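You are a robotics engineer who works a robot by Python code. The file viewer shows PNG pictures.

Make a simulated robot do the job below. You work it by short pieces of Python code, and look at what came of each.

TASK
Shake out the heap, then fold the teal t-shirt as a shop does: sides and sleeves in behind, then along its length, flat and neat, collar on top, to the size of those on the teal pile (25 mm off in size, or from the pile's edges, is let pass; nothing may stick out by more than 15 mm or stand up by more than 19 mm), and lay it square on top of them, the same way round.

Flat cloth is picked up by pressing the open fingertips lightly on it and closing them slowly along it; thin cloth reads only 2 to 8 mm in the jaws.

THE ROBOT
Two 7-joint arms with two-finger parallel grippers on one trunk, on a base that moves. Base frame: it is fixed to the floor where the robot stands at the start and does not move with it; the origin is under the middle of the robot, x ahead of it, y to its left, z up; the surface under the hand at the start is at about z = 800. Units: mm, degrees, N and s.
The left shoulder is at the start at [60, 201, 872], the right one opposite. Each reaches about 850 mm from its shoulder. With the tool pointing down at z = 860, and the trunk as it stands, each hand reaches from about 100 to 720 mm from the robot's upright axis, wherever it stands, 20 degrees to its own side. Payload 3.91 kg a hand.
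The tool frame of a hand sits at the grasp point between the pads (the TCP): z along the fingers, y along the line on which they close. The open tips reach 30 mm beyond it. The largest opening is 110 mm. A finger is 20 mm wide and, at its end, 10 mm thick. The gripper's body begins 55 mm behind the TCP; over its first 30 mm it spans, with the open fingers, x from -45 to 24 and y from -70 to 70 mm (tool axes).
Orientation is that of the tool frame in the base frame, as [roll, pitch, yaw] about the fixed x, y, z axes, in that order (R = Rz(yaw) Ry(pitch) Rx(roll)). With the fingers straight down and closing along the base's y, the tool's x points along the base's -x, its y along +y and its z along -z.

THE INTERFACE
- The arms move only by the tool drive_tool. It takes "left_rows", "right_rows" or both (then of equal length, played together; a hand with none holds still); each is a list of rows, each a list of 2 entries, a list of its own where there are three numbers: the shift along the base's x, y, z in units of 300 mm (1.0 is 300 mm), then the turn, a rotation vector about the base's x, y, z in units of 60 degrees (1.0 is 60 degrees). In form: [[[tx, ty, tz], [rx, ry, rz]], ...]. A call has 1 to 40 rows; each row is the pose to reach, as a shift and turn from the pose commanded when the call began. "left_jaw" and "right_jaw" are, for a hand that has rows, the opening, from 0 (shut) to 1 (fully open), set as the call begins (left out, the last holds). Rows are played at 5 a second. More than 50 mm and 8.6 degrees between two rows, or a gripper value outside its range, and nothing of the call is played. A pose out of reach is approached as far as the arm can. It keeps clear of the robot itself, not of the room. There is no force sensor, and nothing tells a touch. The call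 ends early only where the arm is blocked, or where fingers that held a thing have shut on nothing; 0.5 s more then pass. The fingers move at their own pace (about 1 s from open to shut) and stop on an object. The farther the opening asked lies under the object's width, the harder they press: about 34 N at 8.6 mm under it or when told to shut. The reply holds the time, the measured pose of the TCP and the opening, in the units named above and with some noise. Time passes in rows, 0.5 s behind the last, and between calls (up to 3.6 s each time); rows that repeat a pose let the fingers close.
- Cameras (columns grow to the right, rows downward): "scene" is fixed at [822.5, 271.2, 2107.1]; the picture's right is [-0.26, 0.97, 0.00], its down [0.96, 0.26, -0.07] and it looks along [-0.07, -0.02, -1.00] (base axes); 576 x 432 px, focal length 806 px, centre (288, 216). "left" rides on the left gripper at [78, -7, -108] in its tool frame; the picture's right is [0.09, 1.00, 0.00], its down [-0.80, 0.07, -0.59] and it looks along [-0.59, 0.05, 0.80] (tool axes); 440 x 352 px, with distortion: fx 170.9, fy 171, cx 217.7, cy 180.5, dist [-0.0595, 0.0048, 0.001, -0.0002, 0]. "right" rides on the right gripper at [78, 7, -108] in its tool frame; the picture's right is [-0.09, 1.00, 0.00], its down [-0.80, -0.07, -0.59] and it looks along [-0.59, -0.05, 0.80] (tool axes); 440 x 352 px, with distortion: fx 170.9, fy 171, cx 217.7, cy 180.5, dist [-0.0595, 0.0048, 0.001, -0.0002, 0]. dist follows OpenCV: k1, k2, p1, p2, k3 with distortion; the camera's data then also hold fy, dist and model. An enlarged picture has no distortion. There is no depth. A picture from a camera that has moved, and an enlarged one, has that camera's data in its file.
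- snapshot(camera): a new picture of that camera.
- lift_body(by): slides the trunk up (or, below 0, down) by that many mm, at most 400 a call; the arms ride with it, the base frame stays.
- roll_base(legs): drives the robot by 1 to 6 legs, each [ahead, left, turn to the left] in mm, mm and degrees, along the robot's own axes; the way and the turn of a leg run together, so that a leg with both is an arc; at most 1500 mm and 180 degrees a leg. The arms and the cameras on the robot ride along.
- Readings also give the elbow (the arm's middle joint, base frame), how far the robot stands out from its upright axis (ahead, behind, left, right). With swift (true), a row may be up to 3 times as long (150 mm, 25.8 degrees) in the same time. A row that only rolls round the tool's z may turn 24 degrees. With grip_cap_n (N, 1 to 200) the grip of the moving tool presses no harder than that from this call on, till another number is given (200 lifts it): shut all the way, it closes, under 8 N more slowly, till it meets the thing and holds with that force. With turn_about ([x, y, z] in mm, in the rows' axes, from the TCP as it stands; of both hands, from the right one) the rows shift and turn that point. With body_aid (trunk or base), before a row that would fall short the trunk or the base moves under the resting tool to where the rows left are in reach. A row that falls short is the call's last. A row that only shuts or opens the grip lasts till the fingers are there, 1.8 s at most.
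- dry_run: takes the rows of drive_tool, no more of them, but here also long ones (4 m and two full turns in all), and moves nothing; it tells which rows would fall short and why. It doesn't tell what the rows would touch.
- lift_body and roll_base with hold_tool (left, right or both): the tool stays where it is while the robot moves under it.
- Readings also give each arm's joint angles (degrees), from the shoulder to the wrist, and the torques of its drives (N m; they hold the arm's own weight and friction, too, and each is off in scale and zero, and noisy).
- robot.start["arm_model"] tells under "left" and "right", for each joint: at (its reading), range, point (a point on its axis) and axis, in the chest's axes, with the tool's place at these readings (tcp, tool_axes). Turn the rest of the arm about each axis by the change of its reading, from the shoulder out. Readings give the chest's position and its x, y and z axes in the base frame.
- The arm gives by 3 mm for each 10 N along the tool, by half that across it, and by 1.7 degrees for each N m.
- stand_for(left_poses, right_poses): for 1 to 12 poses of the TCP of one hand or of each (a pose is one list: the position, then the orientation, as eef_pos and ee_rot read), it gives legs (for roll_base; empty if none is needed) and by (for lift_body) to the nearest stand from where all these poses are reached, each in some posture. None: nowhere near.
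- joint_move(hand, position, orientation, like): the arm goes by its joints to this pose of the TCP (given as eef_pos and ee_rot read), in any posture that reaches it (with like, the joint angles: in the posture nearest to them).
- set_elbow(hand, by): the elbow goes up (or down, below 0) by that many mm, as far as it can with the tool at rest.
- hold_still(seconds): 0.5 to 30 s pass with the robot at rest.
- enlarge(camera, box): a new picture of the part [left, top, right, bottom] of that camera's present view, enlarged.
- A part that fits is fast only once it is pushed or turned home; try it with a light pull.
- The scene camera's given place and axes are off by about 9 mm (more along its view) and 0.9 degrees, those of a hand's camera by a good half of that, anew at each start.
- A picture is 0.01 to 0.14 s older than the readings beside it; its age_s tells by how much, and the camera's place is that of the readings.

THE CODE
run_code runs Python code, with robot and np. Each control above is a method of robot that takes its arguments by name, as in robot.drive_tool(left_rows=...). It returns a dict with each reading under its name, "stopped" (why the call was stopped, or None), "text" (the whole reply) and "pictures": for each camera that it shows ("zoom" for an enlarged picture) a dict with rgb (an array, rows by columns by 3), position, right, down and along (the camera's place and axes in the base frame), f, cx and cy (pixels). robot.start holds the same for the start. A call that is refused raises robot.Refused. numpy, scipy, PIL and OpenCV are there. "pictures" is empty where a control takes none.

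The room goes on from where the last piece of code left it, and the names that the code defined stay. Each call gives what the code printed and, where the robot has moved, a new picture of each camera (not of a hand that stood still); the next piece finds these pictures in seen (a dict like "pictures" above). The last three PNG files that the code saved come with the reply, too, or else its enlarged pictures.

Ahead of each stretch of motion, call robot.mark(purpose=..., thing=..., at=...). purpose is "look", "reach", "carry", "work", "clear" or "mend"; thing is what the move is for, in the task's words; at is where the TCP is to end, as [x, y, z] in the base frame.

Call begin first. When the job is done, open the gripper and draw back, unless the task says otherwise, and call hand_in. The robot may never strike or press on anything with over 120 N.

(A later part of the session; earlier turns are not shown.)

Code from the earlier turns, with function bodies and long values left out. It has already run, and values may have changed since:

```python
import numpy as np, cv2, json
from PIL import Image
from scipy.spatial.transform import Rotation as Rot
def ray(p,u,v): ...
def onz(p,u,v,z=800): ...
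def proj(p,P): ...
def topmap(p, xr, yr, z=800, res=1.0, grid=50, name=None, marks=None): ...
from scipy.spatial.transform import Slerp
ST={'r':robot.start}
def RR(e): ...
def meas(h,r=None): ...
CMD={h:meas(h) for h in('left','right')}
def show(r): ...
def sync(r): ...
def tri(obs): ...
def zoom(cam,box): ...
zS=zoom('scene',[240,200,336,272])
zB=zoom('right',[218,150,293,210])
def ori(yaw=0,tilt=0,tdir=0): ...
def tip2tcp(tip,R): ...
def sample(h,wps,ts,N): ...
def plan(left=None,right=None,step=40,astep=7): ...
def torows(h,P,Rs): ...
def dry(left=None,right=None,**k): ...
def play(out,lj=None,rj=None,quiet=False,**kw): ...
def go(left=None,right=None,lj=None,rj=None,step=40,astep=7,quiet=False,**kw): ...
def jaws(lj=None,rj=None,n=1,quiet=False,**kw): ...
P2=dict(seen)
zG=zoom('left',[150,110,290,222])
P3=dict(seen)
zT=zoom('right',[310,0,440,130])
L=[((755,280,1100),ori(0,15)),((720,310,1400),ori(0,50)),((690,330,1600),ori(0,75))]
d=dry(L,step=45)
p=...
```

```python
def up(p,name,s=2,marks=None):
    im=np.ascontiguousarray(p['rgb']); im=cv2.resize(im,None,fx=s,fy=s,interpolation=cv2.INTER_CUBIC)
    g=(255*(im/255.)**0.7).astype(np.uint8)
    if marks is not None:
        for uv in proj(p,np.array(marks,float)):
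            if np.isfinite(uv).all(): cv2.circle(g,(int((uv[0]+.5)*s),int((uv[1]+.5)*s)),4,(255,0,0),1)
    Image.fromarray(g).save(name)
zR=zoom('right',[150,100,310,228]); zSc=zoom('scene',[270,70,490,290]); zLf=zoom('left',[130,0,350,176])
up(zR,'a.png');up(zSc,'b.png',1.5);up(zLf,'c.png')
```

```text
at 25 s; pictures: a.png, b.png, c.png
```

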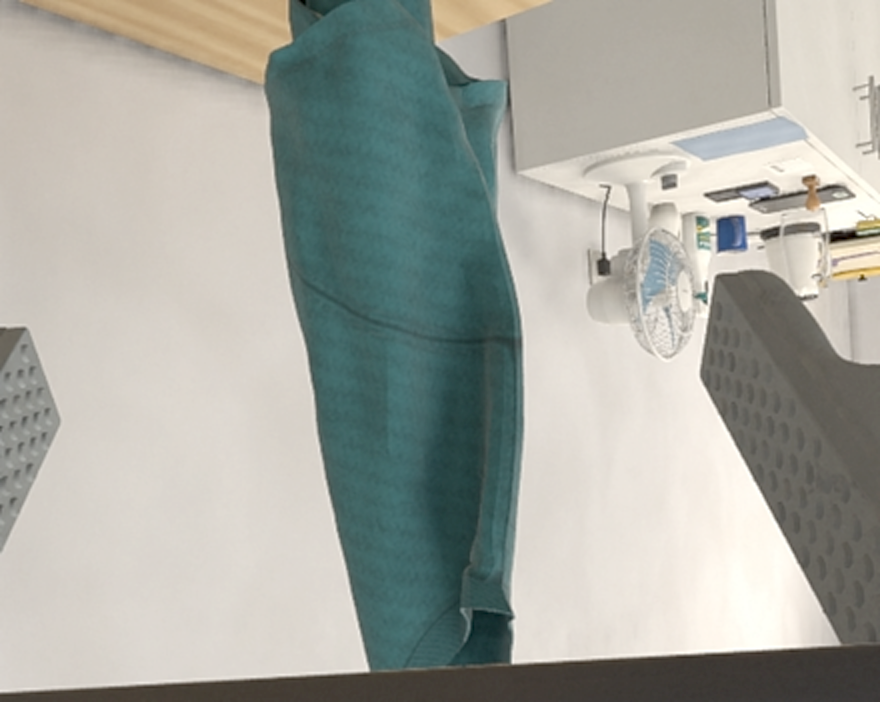

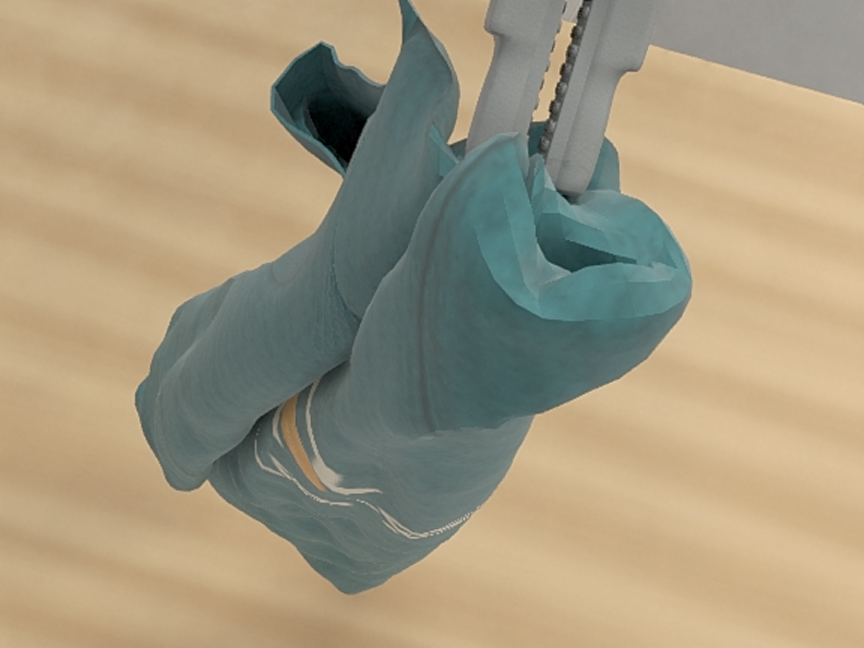

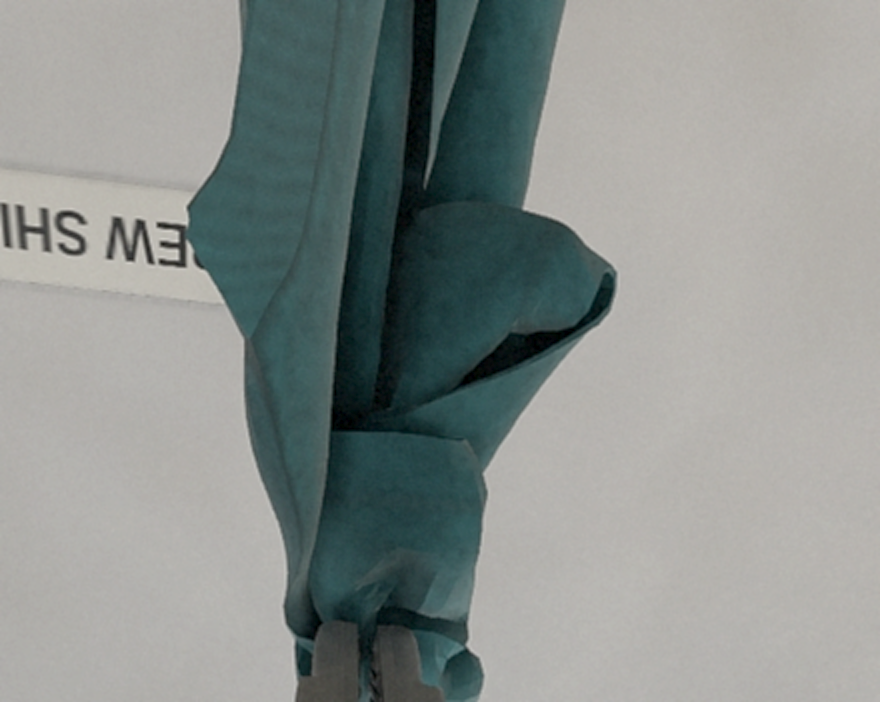

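```python
for a in [(322,43),(275,88),(272,108)]:
    for b in [(466,608),(512,615)]:
        print(a,b,tri([(zSc,a[0]/1.5,a[1]/1.5),(zR,b[0]/2,b[1]/2)]))
d=ray(zR,497/2,342/2)[0]; o=zR['position']
for y in (230,250,270,290,310): print((o+d*(y-o[1])/d[1]).round())
print('cuff',tri([(zSc,140/1.5,400/1.5),(zR,275/2,55/2)]),tri([(zSc,185/1.5,490/1.5),(zR,275/2,55/2)]))
print('low',tri([(p,439-460/2,351-567/2),(zSc,350/1.5,593/1.5)]))
# tips of the left hand as the scene camera sees them
Pl,Rl=meas('left'); tips=[Pl+Rl.apply([0,s,30]) for s in(-7,7)]
print(proj(zSc,np.array(tips))*1.5, tips)
```

```text
(322, 43) (466, 608) (array([ 650.3,  267.2, 1360. ]), [15.4, 15.4])
(322, 43) (512, 615) (array([ 640.6,  273.1, 1362.2]), [3.9, 3.9])
(275, 88) (466, 608) (array([ 658.4,  261.4, 1357.5]), [5.1, 5.1])
(275, 88) (512, 615) (array([ 648.6,  266.9, 1359.7]), [6.4, 6.4])
(272, 108) (466, 608) (array([ 662.7,  263.4, 1357.8]), [2.6, 2.6])
(272, 108) (512, 615) (array([ 652.7,  268.8, 1360.1]), [9.0, 9.0])
[ 618.  230. 1229.]
[ 629.  250. 1227.]
[ 641.  270. 1225.]
[ 652.  290. 1224.]
[ 664.  310. 1222.]
cuff (array([ 739.9,  237.2, 1063.5]), [2.7, 2.7]) (array([ 770.8,  268. , 1045.9]), [0.5, 0.5])
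low (array([794. , 362.9, 860.5]), [3.7, 3.7])
[[508.65432773 206.76130433]
 [570.5723782  222.96252036]] [array([ 718.80472474,  322.44533709, 1591.49554631]), array([ 718.77782545,  336.44529856, 1591.47669758])]
at 25 s; pictures: none, as the robot has not moved
```

```python
R=[((490,-60,945),ori(88,57,88))]
d=dry(None,R)
if 'every row' in d['text']:
    robot.mark(purpose='look',thing="the gap between the trunk and the table",at=[490,-60,945])
    r=go(None,R,rj=0.75)
    zK=zoom('right',[240,50,440,240])
    Image.fromarray((255*(zK['rgb'][::-1,::-1]/255.)**0.6).astype(np.uint8)).resize((880,704),Image.BICUBIC).save('a.png'); print(zK['rgb'].shape,zK['position'])
```

```text
8 rows: every row is in reach
t 31.2 stopped None base [154.0, 244.0, -0.8] chest z 1131.5 out [570.0, 290.0, 290.0, 590.0]
  left [690.3, 330.5, 1599.4] [-179.6, 75.1, -179.5] w 4.0 q [-79.8, 35.7, -89.7, 45.4, 13.9, 54.2, 5.6] tq [-2.27, -5.29, -1.53, -6.51, 0.03, -1.2, 0.0] elb [249.0, 356.0, 1456.0] err [ 0.3  0.5 -0.6]
  right [489.4, -59.3, 945.0] [-179.9, 57.2, -91.9] w 83.0 q [-94.3, -52.8, -122.8, 106.2, -12.6, 62.3, -114.5] tq [-2.11, 14.08, 5.61, -1.11, 0.82, 0.4, 0.06] elb [229.0, -281.0, 1232.0] err [-0.6  0.7  0. ]
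(351, 440, 3) [ 477.8 -191.2  937.9]
at 31 s; pictures: scene, right, a.png
```

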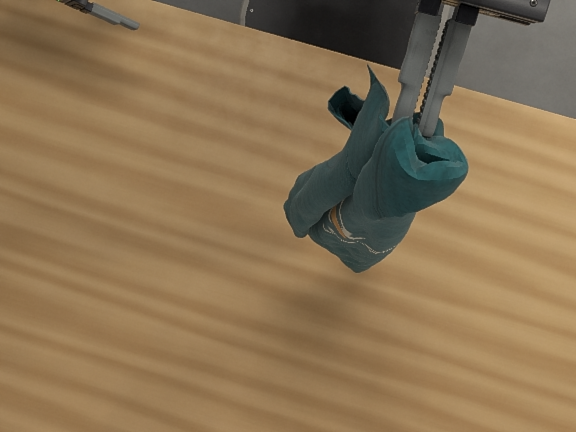

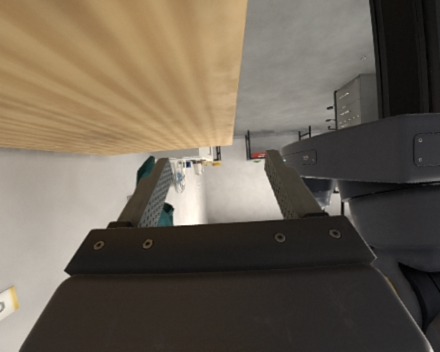

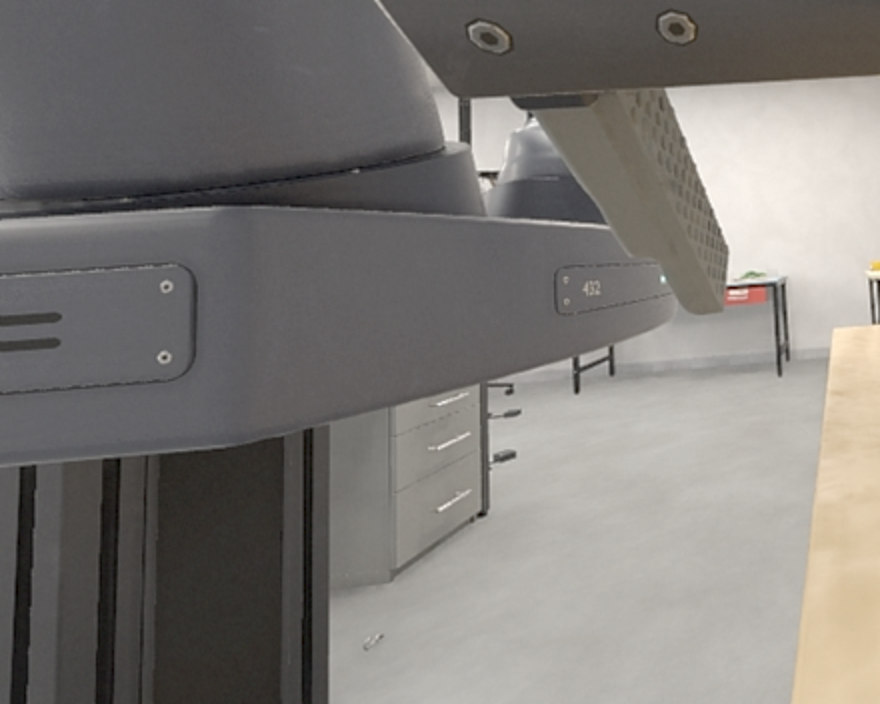

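```python
def ony(p,u,v,y):
    d=ray(p,u,v)[0];o=p['position'];return (o+d*(y-o[1])/d[1]).round()
def onx(p,u,v,x):
    d=ray(p,u,v)[0];o=p['position'];return (o+d*(x-o[0])/d[0]).round()
F=lambda u,v:(439.5-u/2,350.5-v/2*351/352)
for y in (-20,0,20,40): print(y,'corner bottom',ony(zK,*F(235,443),y),'top',ony(zK,*F(215,208),y))
for y in (244,280,305): print(y,'front bottom',ony(zK,*F(668,318),y),'light',ony(zK,*F(664,280),y))
print('plate end',[ony(zK,*F(557,290),y) for y in (150,170,190)])
for y in (180,244,300,340): print(y,'column',ony(zK,*F(328,600),y),ony(zK,*F(150,600),y))
print('table edge',onz(zK,*F(793,700)),onz(zK,*F(832,330)))
pr=seen['right']; print('table far corners',onz(pr,[233,247],[145,0]))
print('light tri',tri([(zK,)+F(664,280),(P2['left'],140,13)]))
print(tri([(zK,)+F(215,208),(zT,290,130)]))
```

```text
-20 corner bottom [308. -20. 897.] top [303. -20. 963.]
0 corner bottom [288.   0. 892.] top [282.   0. 966.]
20 corner bottom [268.  20. 887.] top [262.  20. 969.]
40 corner bottom [248.  40. 882.] top [241.  40. 972.]
244 front bottom [348. 244. 896.] light [347. 244. 925.]
280 front bottom [338. 280. 893.] light [336. 280. 924.]
305 front bottom [330. 305. 890.] light [328. 305. 923.]
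plate end [array([313., 150., 927.]), array([304., 170., 926.]), array([294., 190., 925.])]
180 column [161. 180. 751.] [ 64. 180. 763.]
244 column [106. 244. 719.] [ -8. 244. 733.]
300 column [ 58. 300. 691.] [-70. 300. 706.]
340 column [ 24. 340. 671.] [-115.  340.  688.]
table edge [455.84261182  -9.18934384 800.        ] [465.55475063 785.84195598 800.        ]
table far corners [[460.50782162 815.76766209 800.        ]
 [455.11582913 -49.81501744 800.        ]]
light tri (array([336.5, 307.3, 921.2]), [8.6, 8.6])
(array([ 292.4,  100. , 1046.8]), [108.1, 108.1])
at 31 s; pictures: none, as the robot has not moved
```

```python
R=[((510,60,1110),ori(58,66,58)),((555,218,1250),ori(28,75,28))]
d=dry(None,R)
if 'every row' in d['text']:
    robot.mark(purpose='reach',thing="the t-shirt's second shoulder",at=[635,265,1232])
    r=go(None,R,rj=0.7)
    zR2=zoom('right',[130,90,310,234]); zSc2=zoom('scene',[270,50,470,250])
    up(zR2,'a.png');up(zSc2,'b.png',1.5)
```

```text
11 rows: every row is in reach
t 34.5 stopped None base [154.0, 244.0, -0.8] chest z 1131.6 out [570.0, 290.0, 290.0, 420.0]
  left [690.4, 331.8, 1599.1] [-179.4, 75.1, -179.3] w 4.0 q [-79.7, 35.8, -89.6, 45.3, 13.9, 54.2, 5.6] tq [-2.41, -5.75, -1.58, -6.38, 0.01, -1.26, -0.04] elb [250.0, 355.0, 1456.0] err [ 0.4  1.8 -0.9]
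  right [554.6, 219.9, 1250.7] [-179.5, 75.0, -151.5] w 77.0 q [-100.8, -5.6, -57.9, 134.1, 52.0, -27.2, -63.9] tq [-0.59, 3.02, 1.87, -6.95, -0.54, -0.41, 0.08] elb [216.0, -104.0, 1437.0] err [-0.4  1.9  0.7]
at 35 s; pictures: scene, right, a.png, b.png
```

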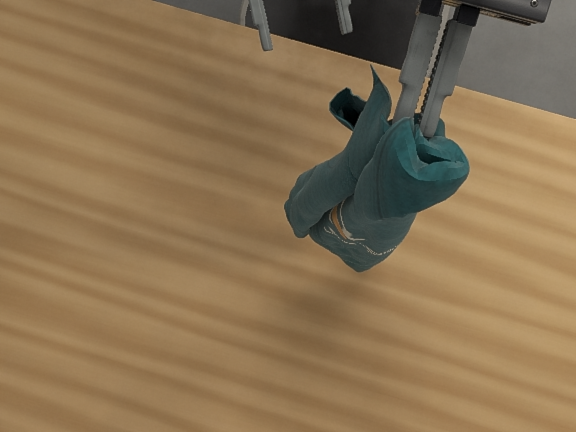

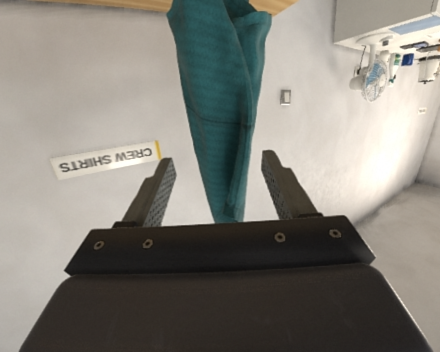

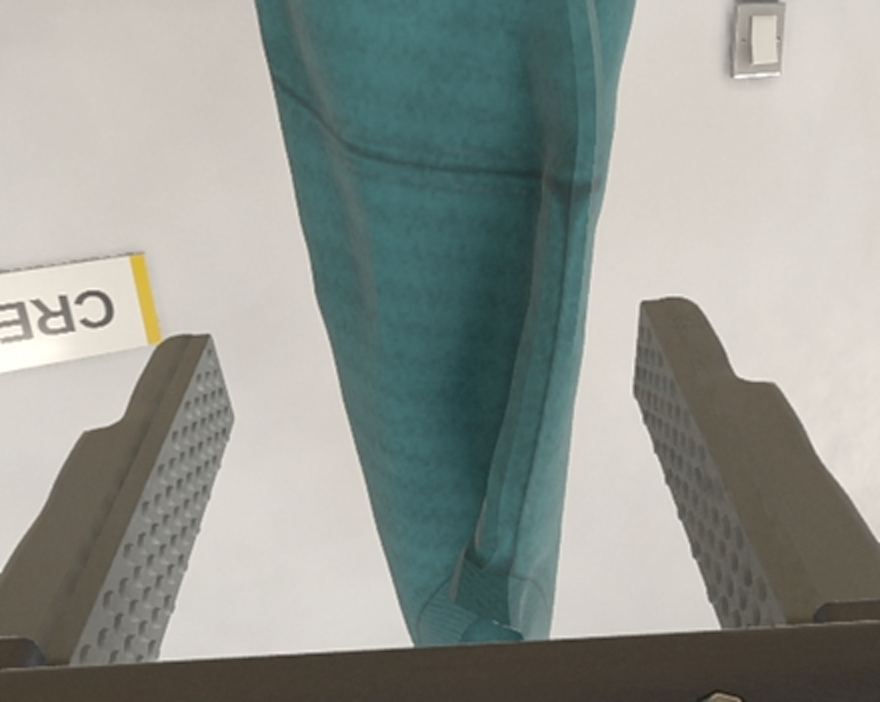

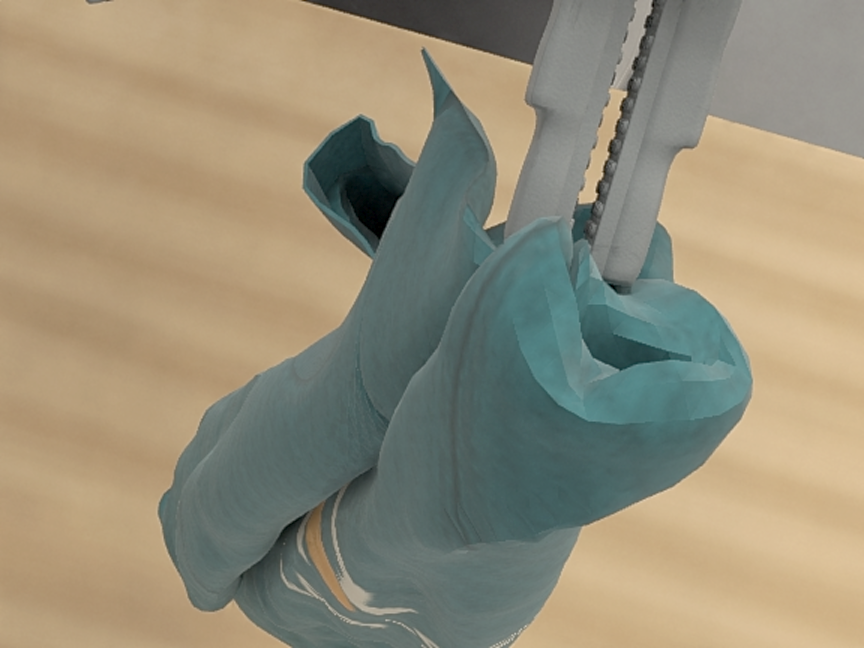

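```python
print('junction',tri([(zR2,572/2,186/2),(zR,497/2,342/2)]))
print('collar seam',tri([(zR2,511/2,573/2),(zR,490/2,567/2)]))
print('collar edge',tri([(zR2,457/2,600/2),(zR,466/2,608/2)]),tri([(zR2,457/2,600/2),(zSc2,305/1.5,165/1.5)]),tri([(zR2,522/2,633/2),(zSc2,362/1.5,116/1.5)]))
print('arm seam',tri([(zR2,345/2,150/2),(zR,380/2,322/2)]))
print(zR2['position'],[onx(zR2,572/2,186/2,x) for x in(620,640,660)])
```

```text
junction (array([ 679.1,  339.6, 1222.7]), [3.6, 3.6])
collar seam (array([ 662. ,  293.7, 1347.3]), [7.7, 7.7])
collar edge (array([ 673.9,  280. , 1364.1]), [3.3, 3.3]) (array([ 651.7,  269.2, 1351.6]), [1.5, 1.5]) (array([ 634.4,  282.3, 1359.3]), [2.5, 2.5])
arm seam (array([ 713.5,  272.7, 1207.2]), [1.0, 1.0])
[ 441.4  167.4 1203.2] [array([ 620.,  298., 1220.]), array([ 640.,  313., 1222.]), array([ 660.,  327., 1224.])]
at 35 s; pictures: none, as the robot has not moved
```

```python
sync(ST['r'])
R=[((578,345,1245),ori(-12,78,-12))]
d=dry(None,R)
if 'every row' in d['text']:
    r=go(None,R)
    zR3=zoom('right',[120,50,330,218]); zSc3=zoom('scene',[270,50,470,250])
    up(zR3,'a.png');up(zSc3,'b.png',1.5)
```

```text
6 rows: every row is in reach
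t 38.5 stopped None base [154.0, 244.0, -0.8] chest z 1131.5 out [570.0, 290.0, 290.0, 290.0]
  left [690.7, 332.3, 1599.0] [-179.4, 75.1, -179.3] w 4.0 q [-79.7, 35.8, -89.6, 45.3, 13.9, 54.2, 5.6] tq [-2.62, -6.07, -1.86, -6.08, -0.05, -1.29, -0.02] elb [250.0, 355.0, 1456.0] err [ 0.3  0.5 -0.1]
  right [578.7, 343.2, 1244.8] [-179.8, 77.7, 168.2] w 77.0 q [-94.2, 44.9, -39.3, 101.1, 105.4, -57.2, -63.8] tq [-1.52, -10.1, -1.98, -6.22, -0.98, -0.42, 0.09] elb [195.0, 183.0, 1438.0] err [ 0.7 -1.8 -0.2]
at 39 s; pictures: scene, right, a.png, b.png
```

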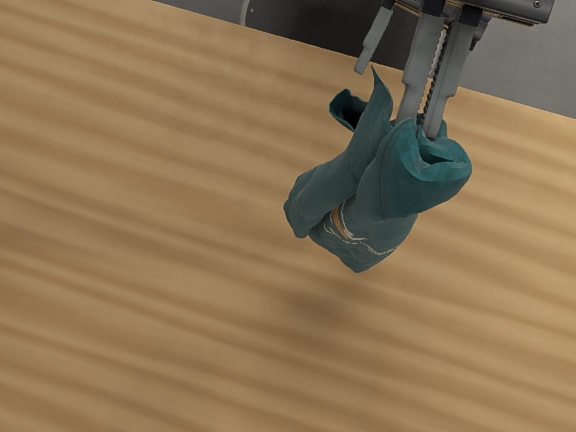

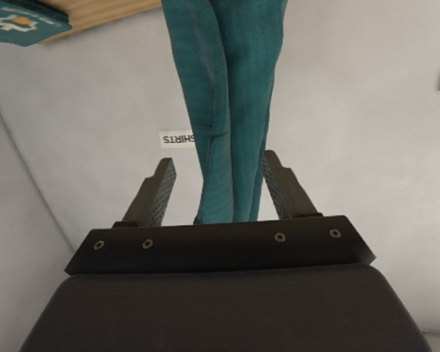

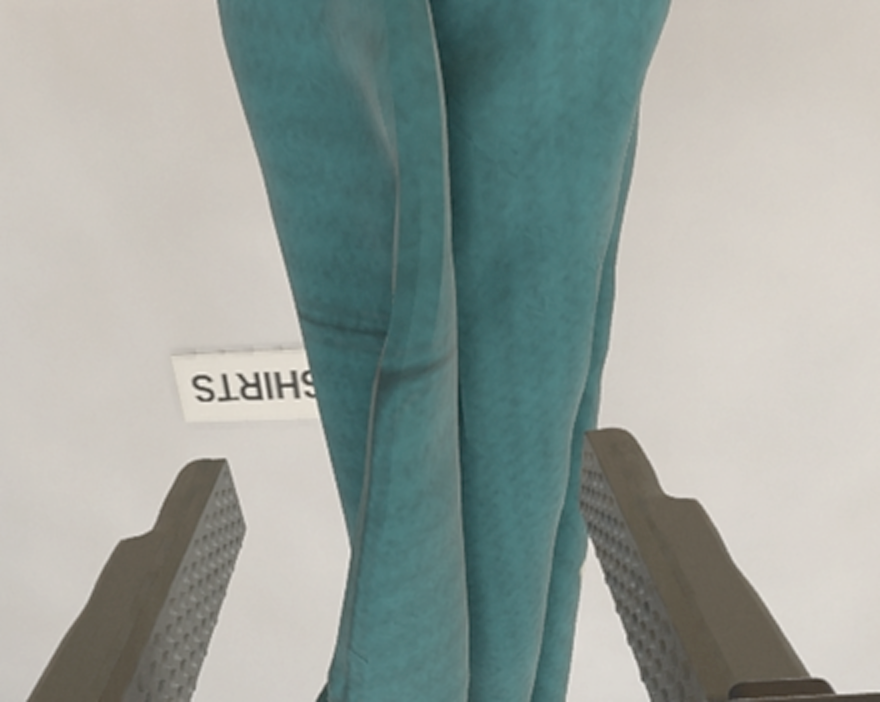

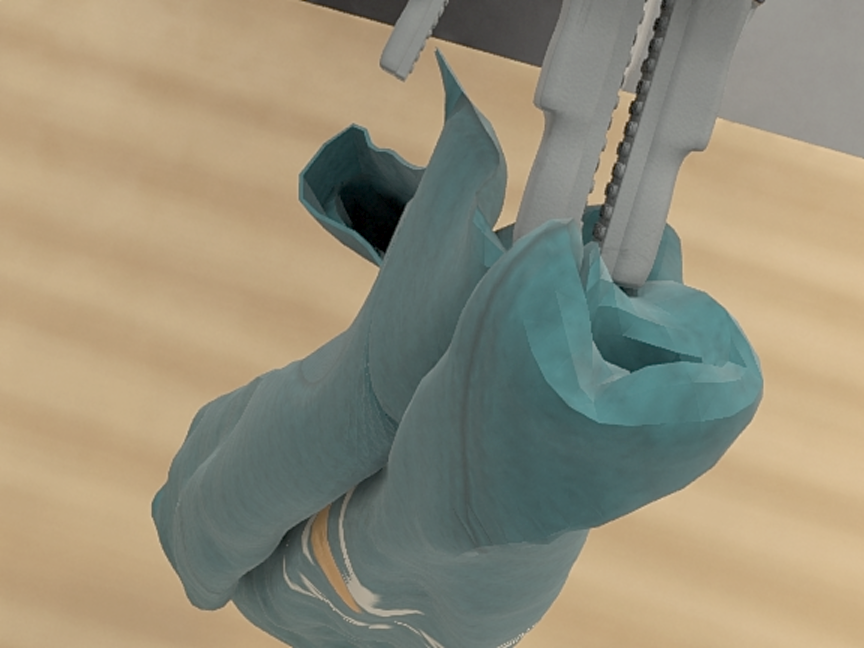

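```python
print('junction',tri([(zR2,572/2,186/2),(zR3,379/2,383/2)]))
print('back seam end',tri([(zR2,598/2,186/2),(zR3,455/2,350/2)]))
print('front seam',tri([(zR2,345/2,150/2),(zR3,303/2,315/2)]), tri([(zR2,500/2,172/2),(zR3,385/2,335/2)]))
print(zR3['position'])
```

```text
junction (array([ 651. ,  320.9, 1225.1]), [1.6, 1.6])
back seam end (array([ 665.7,  341.4, 1223.3]), [2.6, 2.6])
front seam (array([ 716.5,  274.2, 1209.9]), [1.8, 1.8]) (array([ 683.7,  315.2, 1218.2]), [1.0, 1.0])
[ 459.8  376.5 1191.7]
at 39 s; pictures: none, as the robot has not moved
```

```python
sync(ST['r'])
robot.mark(purpose='reach',thing="the t-shirt's second shoulder",at=[648,322,1234])
r=go(None,[((610,322,1238),ori(2,78,2)),((648,322,1234),ori(8,78,8))],rj=0.6,step=22)
zR4=zoom('right',[120,70,330,238]); up(zR4,'a.png',marks=[(651,321,1225)])
```

```text
t 39.9 stopped None base [154.0, 244.0, -0.8] chest z 1131.5 out [570.0, 290.0, 290.0, 290.0]
  left [690.6, 331.9, 1599.1] [-179.4, 75.1, -179.3] w 4.0 q [-79.8, 35.8, -89.7, 45.3, 13.9, 54.2, 5.7] tq [-3.04, -6.34, -2.16, -5.84, -0.14, -1.26, -0.03] elb [249.0, 355.0, 1456.0] err [-0.1 -0.4  0.1]
  right [647.5, 322.4, 1233.0] [-179.9, 78.2, -172.1] w 66.0 q [-84.3, 38.9, -43.8, 109.8, 67.2, -32.8, -42.5] tq [-2.03, -8.96, -1.08, -6.44, -0.39, -0.87, 0.05] elb [234.0, 150.0, 1451.0] err [-0.5  0.4 -1. ]
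at 40 s; pictures: scene, right, a.png
```

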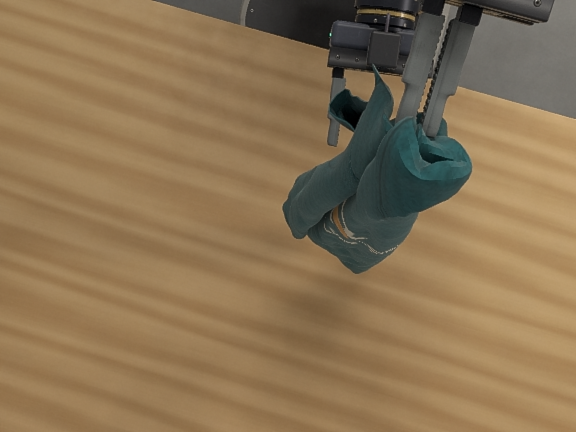

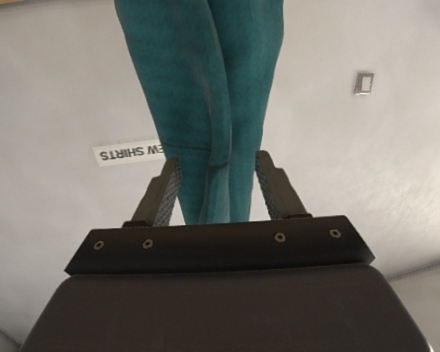

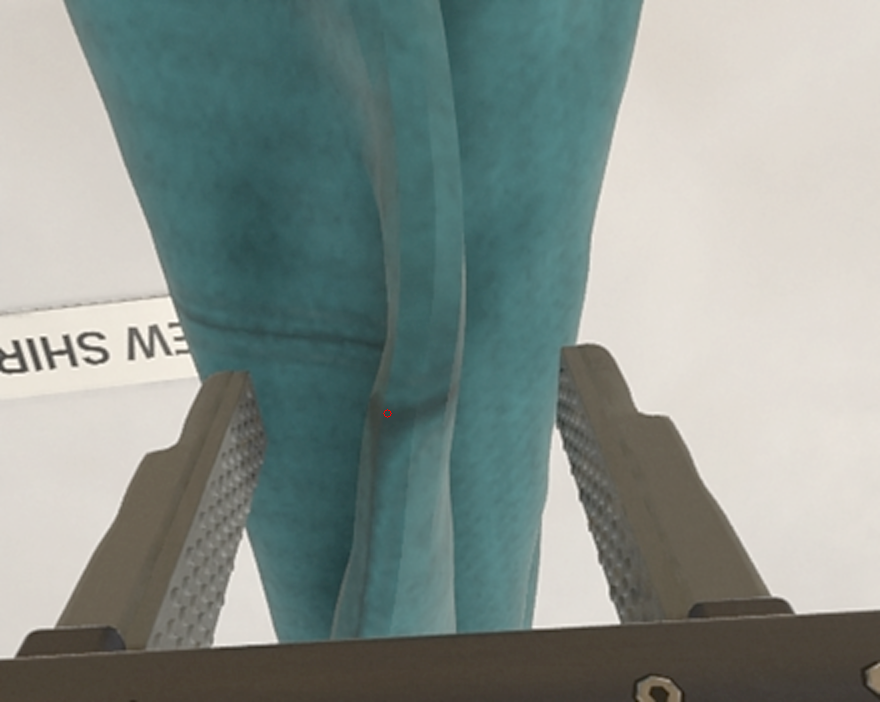

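```python
r=jaws(rj=0)
AM=robot.start['arm_model']
def fk(h,q):
    m=AM[h]; R=np.eye(3); t=np.zeros(3); pts=[];axs=[]
    for i in range(7):
        a=np.array(m['axis'][i]);a=a/np.linalg.norm(a);p=np.array(m['point'][i])
        pts.append(R@p+t);axs.append(R@a)
        Ri=Rot.from_rotvec(a*np.radians(q[i]-m['at'][i])).as_matrix()
        t=R@(p-Ri@p)+t; R=R@Ri
    T=Rot.from_matrix(np.array(m['tool_axes']).T).as_matrix()
    return R@np.array(m['tcp'])+t,R@T,np.array(pts),np.array(axs)
def chest(base=None):
    r=ST['r']
    if base is None: b=r['robot x, y, heading']; base=(b[0],b[1],b[2],r['chest position'][2])
    return np.array([base[0],base[1],base[3] if len(base)>3 else 1131.5]),Rot.from_euler('z',base[2],degrees=True).as_matrix()
def ik(h,P,R,q0,base=None,it=60):
    c,C=chest(base); p=C.T@(np.array(P,float)-c); Rm=C.T@R.as_matrix()
    lo,hi=np.array(AM[h]['range']).T; q=np.array(q0,float); mid=(lo+hi)/2; half=(hi-lo)/2
    for k in range(it):
        tp,tR,pts,axs=fk(h,q)
        e=np.r_[(p-tp)/300,Rot.from_matrix(Rm@tR.T).as_rotvec()]
        J=np.vstack([np.cross(axs,tp-pts).T/300,axs.T])
        Ji=J.T@np.linalg.inv(J@J.T+1e-3*np.eye(6))
        x=(q-mid)/half; g=-np.sign(x)*np.abs(x)**5*0.15*(k<it-12)
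        dq=Ji@e+(np.eye(7)-Ji@J)@g
        dq*=min(1,0.3/np.abs(dq).max())
        q=np.clip(q+np.degrees(dq),lo,hi)
    tp,tR,pts,axs=fk(h,q)
    return q,np.linalg.norm(p-tp),np.degrees(Rot.from_matrix(Rm@tR.T).magnitude()),np.vstack([pts,tp])@C.T+c
def chain(h,poses,q0=None,base=None,pr=True):
    q=np.array(ST['r'][h+'_joint angles']) if q0 is None else q0; res=[]
    for P,R in poses:
        q,e,a,pts=ik(h,P,R,q,base); res.append((q,pts))
        if pr: print(h,np.round(P),'q',q.round(),'err %.0f %.0f'%(e,a),'elb',pts[3].round(),'wr',pts[5].round())
    return res
for h in('left','right'):
    c,C=chest(); print(h,(C@fk(h,ST['r'][h+'_joint angles'])[0]+c).round(1))
x=chain('right',[((655,200,1270),ori(8,75,8)*Rot.from_euler('z',-30,degrees=True)),((670,70,1380),ori(60,65,0)),((670,50,1480),ori(90,55,0))])
x=chain('left',[((680,380,1560),ori(0,72)),((675,420,1500),ori(0,65)),((670,430,1480),ori(0,60))])
```

```text
t 41.9 stopped None base [154.0, 244.0, -0.8] chest z 1131.5 out [570.0, 290.0, 290.0, 290.0]
  left [690.6, 332.0, 1599.1] [-179.4, 75.1, -179.3] w 4.0 q [-79.7, 35.8, -89.7, 45.3, 13.9, 54.2, 5.7] tq [-2.77, -5.99, -1.89, -6.14, -0.05, -1.29, -0.04] elb [249.0, 355.0, 1456.0] err [-0.1 -0.3  0.1]
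  right [647.6, 322.4, 1234.0] [180.0, 78.0, -172.2] w 2.5 q [-84.3, 38.8, -43.9, 109.6, 67.8, -32.6, -43.2] tq [-1.71, -8.19, -1.54, -6.56, -0.48, -0.79, 0.09] elb [233.0, 149.0, 1451.0] err [-0.4  0.4 -0. ]
left [ 688.2  329.6 1600.7]
right [ 645.8  319.4 1235.4]
right [ 655  200 1270] q [-79.  17. -48. 117.  61. -27. -87.] err 0 0 elb [ 228.   21. 1469.] wr [ 459.  172. 1323.]
right [ 670   70 1380] q [ -71.    0.  -43.   96.  120.  -39. -172.] err 0 20 elb [ 208.  -74. 1449.] wr [ 484.   70. 1466.]
right [ 670   50 1480] q [ -10.    8.   25.   65.  135.  -68. -172.] err 0 74 elb [ 254.  -67. 1449.] wr [ 502.   50. 1597.]
left [ 680  380 1560] q [-89.  25. -86.  60.  -3.  48.   8.] err 0 0 elb [ 216.  413. 1468.] wr [ 485.  380. 1623.]
left [ 675  420 1500] q [-96.  15. -84.  70. -19.  48.  14.] err 0 0 elb [ 206.  476. 1468.] wr [ 489.  420. 1587.]
left [ 670  430 1480] q [-83.   7. -61.  71. -33.  56.  21.] err 0 0 elb [ 221.  523. 1461.] wr [ 492.  430. 1582.]
at 42 s; pictures: scene, right
```

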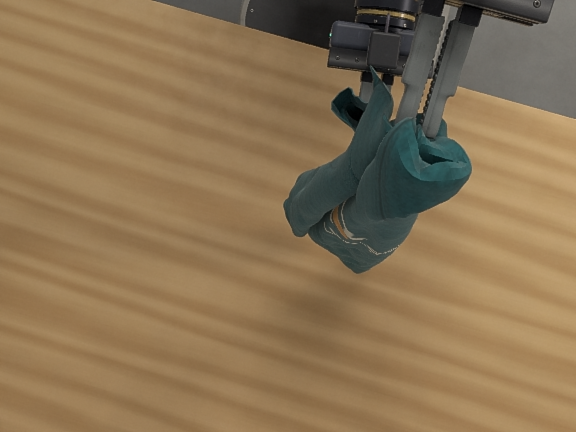

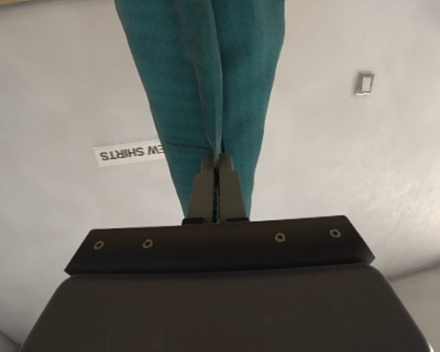

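```python
sync(ST['r'])
qR=np.array(ST['r']['right_joint angles']); qL=np.array(ST['r']['left_joint angles'])
RtR=ori(80,58,5); PtR=tip2tcp((700,50,1480),RtR)
RtL=ori(0,60,0); PtL=tip2tcp((700,418,1480),RtL)
best=[]
for q0 in ([-70,0,-45,80,20,40,-90],[-50,5,-20,70,10,50,-90],[-80,10,-60,80,50,40,-110]):
    q,e,a,pts=ik('right',PtR,RtR,q0); print(q.round(),e,a,pts[3].round()); best.append(q)
def jposes(h,qa,qb,n,P1,R1):
    c,C=chest(); o=[]
    for s in np.linspace(0,1,n+1):
        tp,tR,_,_=fk(h,qa+(qb-qa)*s); o.append((C@tp+c,Rot.from_matrix(C@tR)))
    d0=CMD[h][0]-o[0][0]; d1=np.array(P1)-o[-1][0]
    o=[(p+d0*(1-s)+d1*s,R) for (p,R),s in zip(o,np.linspace(0,1,n+1))][1:]
    o[-1]=(np.array(P1),R1); return o
Rw=jposes('right',qR,best[0],6,PtR,RtR)
Lw=[(CMD['left'][0]+(PtL-CMD['left'][0])*s,Slerp([0,1],Rot.concatenate([CMD['left'][1],RtL]))(s)) for s in np.linspace(0,1,7)[1:]]
tip=lambda w:np.array(w[0])+w[1].apply([0,0,30])
for a,b in zip(Lw,Rw): print(tip(a).round(),tip(b).round(),np.linalg.norm(tip(a)-tip(b)).round(),b[1].apply([0,0,1]).round(2))
print(np.linalg.norm(tip(CMD['left'])-tip(CMD['right'])))
d=dry(Lw,Rw)
```

```text
[-62.   9. -42.  63. -23.  60. -66.] 3.989177016483779e-13 2.844616423982774e-14 [ 232.  -32. 1461.]
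[-50.   7. -26.  63. -28.  61. -64.] 3.907339045345998e-13 1.2967613132922377e-14 [ 236.  -43. 1458.]
[-79.  13. -67.  63. -11.  58. -73.] 1.302446348448666e-13 1.625040879066887e-14 [ 224.   -2. 1467.]
[ 716.  346. 1573.] [ 690.  372. 1286.] 289.0 [ 0.91  0.38 -0.19]
[ 713.  361. 1554.] [ 695.  381. 1341.] 215.0 [ 0.82  0.53 -0.21]
[ 710.  375. 1536.] [ 700.  352. 1386.] 151.0 [ 0.78  0.57 -0.27]
[ 707.  389. 1517.] [ 709.  284. 1422.] 142.0 [ 0.78  0.51 -0.36]
[ 703.  404. 1499.] [ 714.  181. 1452.] 227.0 [ 0.83  0.34 -0.45]
[ 700.  418. 1480.] [ 700.   50. 1480.] 368.0 [ 0.84  0.07 -0.53]
366.1915628712418
15 rows: every row is in reach
at 43 s; pictures: scene
```

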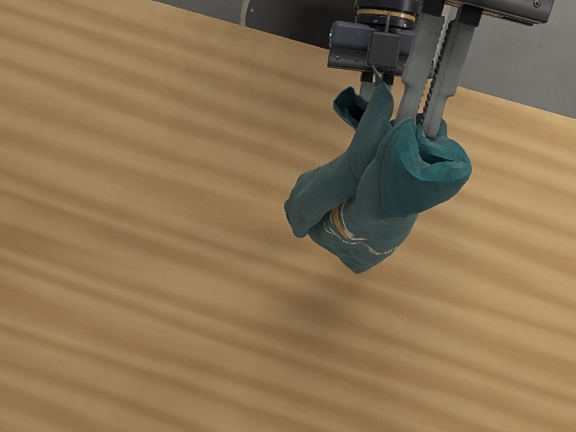

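```python
def ikpos(h,tipP,q,base=None):
    c,C=chest(base); p=C.T@(np.array(tipP)-c); q=np.array(q,float)
    for k in range(40):
        tp,tR,pts,axs=fk(h,q); tt=tp+tR[:,2]*30
        J=np.cross(axs[:4],tt-pts[:4]).T; q[:4]+=np.degrees(J.T@np.linalg.solve(J@J.T+100*np.eye(3),p-tt))
    return q,Rot.from_matrix(C@fk(h,q)[1])
qT=best[2]; Rw=[]
for s,l in zip(np.linspace(0,1,7)[1:],Lw):
    a=np.radians(4+86*s); rad=366-35*np.sin(np.pi*s)+2*s
    t=tip(l)+np.array([-35*(1-s),-rad*np.sin(a),-rad*np.cos(a)])
    q,Rq=ikpos('right',t,qR+(qT-qR)*s)
    if s==1: Rq=RtR
    Rw.append((tip2tcp(t,Rq),Rq)); print(t.round(),q.round(),Rq.apply([0,0,1]).round(2),Rq.apply([1,0,0]).round(2))
d=dry(Lw,Rw)
if 'every row' in d['text']:
    robot.mark(purpose='work',thing='spread the t-shirt by its shoulders',at=PtR.round().tolist())
    r=go(Lw,Rw,step=35)
    Image.fromarray(np.hstack([r['pictures'][c]['rgb'][::-1,::-1] for c in('left','right')])).save('a.png')
```

```text
[ 687.  237. 1242.] [-83.  24. -54. 115.  55. -17. -48.] [ 0.93  0.21 -0.31] [-0.3  -0.1  -0.95]
[ 690.  179. 1271.] [-82.  10. -62. 114.  42.  -2. -53.] [ 0.88  0.34 -0.34] [-0.31 -0.15 -0.94]
[ 693.  132. 1309.] [-82.   1. -67. 107.  28.  13. -58.] [ 0.83  0.45 -0.34] [-0.23 -0.28 -0.93]
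[ 695.   94. 1355.] [-82.  -3. -69.  96.  15.  28. -63.] [ 0.79  0.48 -0.37] [-0.1  -0.49 -0.86]
[ 698.   64. 1412.] [-82.   0. -68.  81.   2.  43. -68.] [ 0.8   0.38 -0.46] [-0.   -0.77 -0.64]
[ 700.   50. 1480.] [-79.  13. -67.  63. -11.  58. -73.] [ 0.84  0.07 -0.53] [-0.05 -0.97 -0.22]
15 rows: every row is in reach
t 47.4 stopped None base [154.0, 244.0, -0.8] chest z 1131.7 out [560.0, 290.0, 290.0, 300.0]
  left [673.3, 416.5, 1495.3] [179.9, 60.3, 179.8] w 4.0 q [-91.7, 26.8, -97.6, 66.7, 10.1, 54.3, -2.9] tq [-1.74, -0.8, -0.86, -6.84, 0.13, -1.11, -0.01] elb [210.0, 404.0, 1468.0] err [-0.7 -1.5  0.3]
  right [675.5, 47.3, 1495.2] [-123.3, 12.9, -93.2] w 2.5 q [-85.6, 22.6, -91.6, 62.7, 12.9, 59.0, -85.3] tq [-2.05, -0.7, -0.34, -7.34, 0.04, -1.07, 0.03] elb [222.0, 56.0, 1469.0] err [ 0.8 -0.5 -0.7]
Traceback (most recent call last):
  File "code25", line 19, in <module>
    Image.fromarray(np.hstack([r['pictures'][c]['rgb'][::-1,::-1] for c in('left','right')])).save('a.png')
                               ~~~~~~~~~~~~~^^^
KeyError: 'left'
at 47 s; pictures: scene, right, left
```

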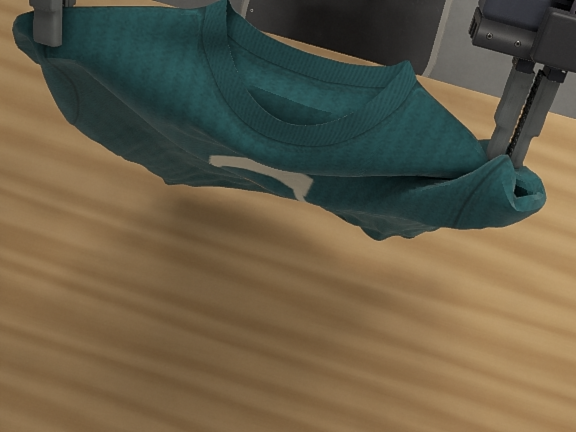

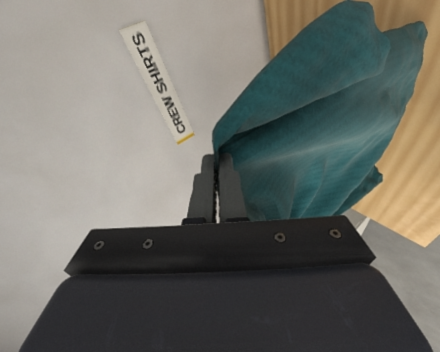

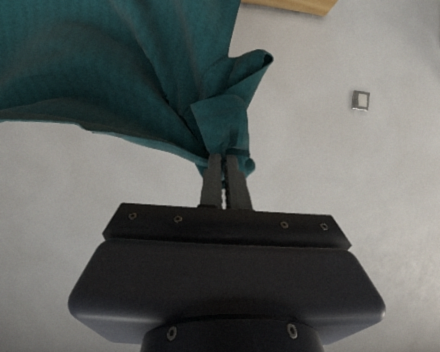

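```python
sync(ST['r'])
za=zoom('left',[140,20,320,200]); zb=zoom('right',[200,0,440,240]); zc=zoom('scene',[400,70,576,250])
up(za,'a.png');up(zb,'b.png');up(zc,'c.png',1.5)
```

```text
at 49 s; pictures: a.png, b.png, c.png
```

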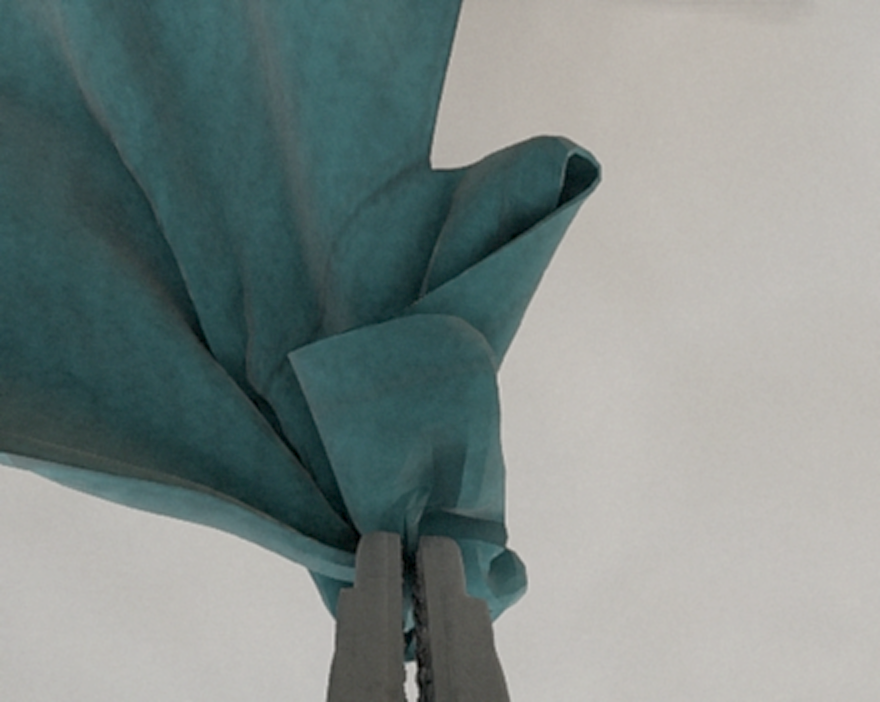

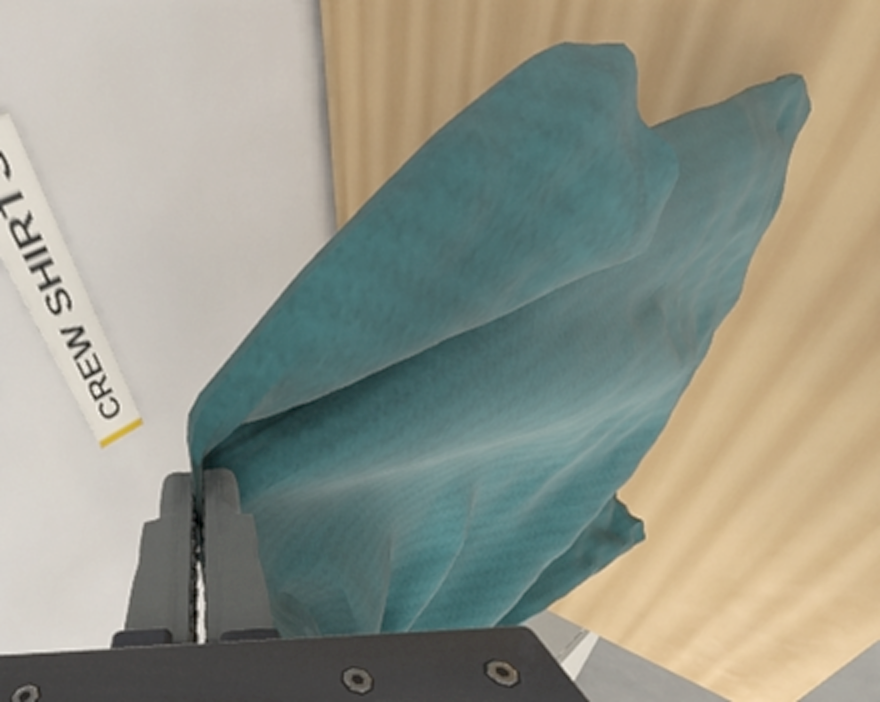

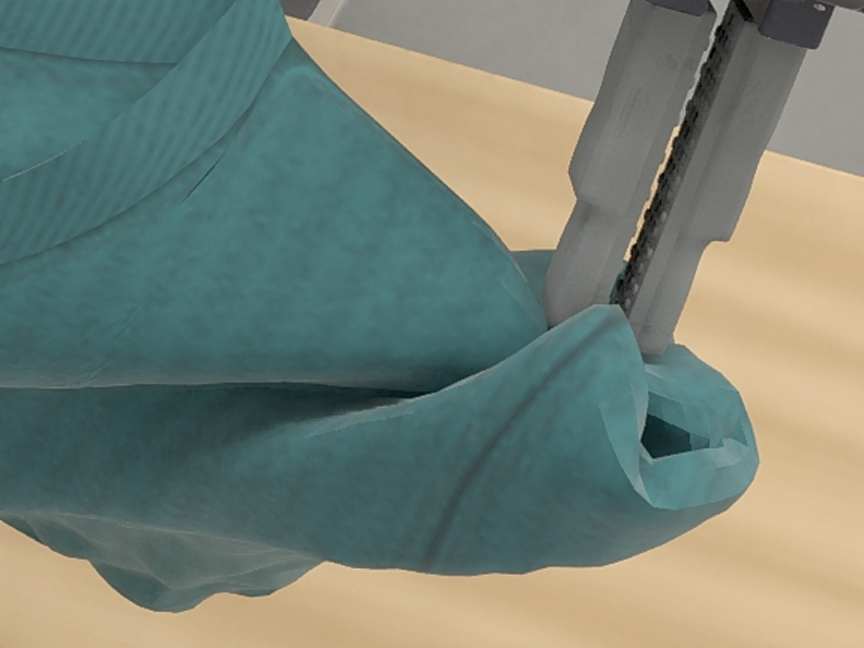

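```python
ps=robot.snapshot(camera='scene')['pictures']['scene']
print('hem R',tri([(zb,795/2,78/2),(ps,166,184)]),'hem L',tri([(zb,641/2,535/2),(ps,378,239)]),'cuff',tri([(zb,565/2,45/2),(ps,72,123)]))
def shake(offs,**kw):
    out={h:(np.array([CMD[h][0]+np.array(o,float) for o in offs]),Rot.concatenate([CMD[h][1]]*len(offs))) for h in('left','right')}
    d=robot.dry_run(**{h+'_rows':torows(h,*out[h]) for h in out}); print(d['text'])
    if 'every row' in d['text']: return play(out,swift=True,**kw)
robot.mark(purpose='work',thing='shake out the t-shirt',at=CMD['right'][0].round().tolist())
r=shake([(-50,0,80),(25,0,-15),(-50,0,80),(25,0,-15),(-40,0,65),(0,0,0),(0,0,0)])
```

```text
hem R (array([731.1,  54.8, 860.2]), [4.9, 4.9]) hem L (array([ 703.1,  389. , 1022.6]), [43.1, 43.1]) cuff (array([ 724.7,  -15.8, 1211.9]), [9.5, 9.5])
every row is in reach
t 51.8 stopped None base [154.0, 244.0, -0.8] chest z 1131.4 out [560.0, 290.0, 290.0, 300.0]
  left [674.1, 416.4, 1495.2] [179.9, 60.1, 179.8] w 3.9 q [-91.3, 26.4, -96.5, 66.3, 9.0, 54.6, -2.3] tq [-1.81, -0.99, -0.83, -7.2, 0.08, -1.06, -0.04] elb [211.0, 407.0, 1468.0] err [ 0.8 -0.1 -0.1]
  right [675.6, 47.9, 1495.0] [-123.2, 12.7, -92.7] w 2.5 q [-85.7, 22.3, -91.4, 62.7, 12.6, 58.8, -85.6] tq [-1.86, 0.01, 0.23, -7.71, 0.09, -0.99, 0.06] elb [221.0, 55.0, 1469.0] err [ 0.1  0.6 -0.2]
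at 52 s; pictures: scene
```

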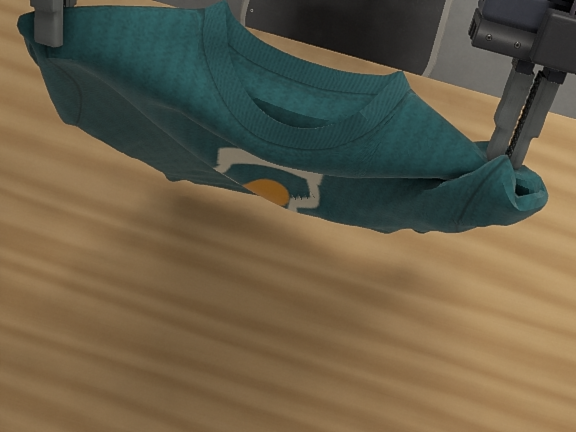

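```python
def segd(a,b,c,d):
    s=np.linspace(0,1,15)[:,None]; A=a+(b-a)*s;B=c+(d-c)*s
    return np.linalg.norm(A[:,None]-B[None],axis=-1).min()
def armd(pl,pr):
    idx=[1,3,5,7]
    return min(segd(pl[idx[i]],pl[idx[i+1]],pr[idx[j]],pr[idx[j+1]]) for i in range(3) for j in range(3))
def T(t,R): return (tip2tcp(t,R),R)
def sim(seq,qL=None,qR=None):
    qL=np.array(ST['r']['left_joint angles']) if qL is None else qL; qR=np.array(ST['r']['right_joint angles']) if qR is None else qR
    for base,l,r_ in seq:
        qL,eL,aL,pl=ik('left',l[0],l[1],qL,base); qR,eR,aR,pr=ik('right',r_[0],r_[1],qR,base)
        print('L',tip(l).round(),qL.round(),'e%.0f/%.0f'%(eL,aL),'| R',tip(r_).round(),qR.round(),'e%.0f/%.0f'%(eR,aR),'| d %.0f'%armd(pl,pr))
    return qL,qR
b0=(154,244,-0.8); b1=(310,-140,0); b2=(310,270,0)
def pair(cx,cy,z,ang,w=370):
    v=np.array([-np.sin(np.radians(ang)),np.cos(np.radians(ang)),0])*w/2; c=np.array([cx,cy,z]); return c+v,c-v
seq=[]
for s in (0.33,0.66,1):
    l,r_=pair(700-70*s,234-20*s,1480-25*s,90*s)
    seq.append((b0,T(l,ori(40*s,60-8*s,-25*s)),T(r_,ori(80+50*s,58,5+15*s))))
for b,y,z,tl,tr in [(b1,-170,1455,(40,52,-25),(130,58,20)),(b1,0,1280,(55,35,0),(140,42,25)),(b1,180,1120,(70,15,20),(150,35,35)),(b2,180,1120,(70,15,20),(150,35,35)),(b2,350,960,(80,5,0),(155,25,15)),(b2,520,810,(90,20,-90),(160,25,0))]:
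    l,r_=pair(785,y,z,90); seq.append((b,T(l,ori(*tl)),T(r_,ori(*tr))))
x=sim(seq)
```

```text
L [ 585.  388. 1472.] [-109.   43. -133.   80.   40.   69.   -4.] e0/0 | R [ 769.   67. 1472.] [-54.  25. -59.  50.  13.  59. -99.] e0/0 | d 316
L [ 495.  315. 1464.] [-119.   53. -141.   84.   46.   81.   16.] e0/0 | R [ 813.  127. 1464.] [ -42.   33.  -42.   38.   12.   61. -109.] e0/0 | d 259
L [ 445.  214. 1455.] [-125.   57. -133.   81.   47.   85.   47.] e0/0 | R [ 815.  214. 1455.] [ -42.   37.  -30.   34.    3.   61. -115.] e0/0 | d 128
L [ 600. -170. 1455.] [-125.   57. -133.   81.   48.   85.   47.] e0/0 | R [ 970. -170. 1455.] [ -39.   35.  -23.   36.   -4.   60. -113.] e0/0 | d 136
L [ 600.    0. 1280.] [-117.   68. -145.  113.   38.   84.   25.] e0/0 | R [ 970.   -0. 1280.] [ -43.   56.  -15.   32.  -10.   63. -107.] e0/0 | d 210
L [ 600.  180. 1120.] [ -81.   52. -136.  126.   36.   66.    3.] e0/0 | R [ 970.  180. 1120.] [ -42.   99.  -11.    2.   -8.   87. -110.] e212/30 | d 227
L [ 600.  180. 1120.] [-113.   64.  -84.  100.   37.   75.   90.] e0/0 | R [ 970.  180. 1120.] [   2.   40.   22.   73.  -26.   44. -129.] e0/0 | d 165
L [600. 350. 960.] [-88.  48. -68. 135.  43.  36.  68.] e0/0 | R [970. 350. 960.] [ -21.   68.   12.   58.  -47.   46. -104.] e0/0 | d 224
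L [600. 520. 810.] [ 13.  44. -25. 128.  59.  20.   1.] e0/0 | R [970. 520. 810.] [ -42.  118.   15.    2.  -43.   75. -127.] e153/27 | d 175
at 52 s; pictures: none, as the robot has not moved
```

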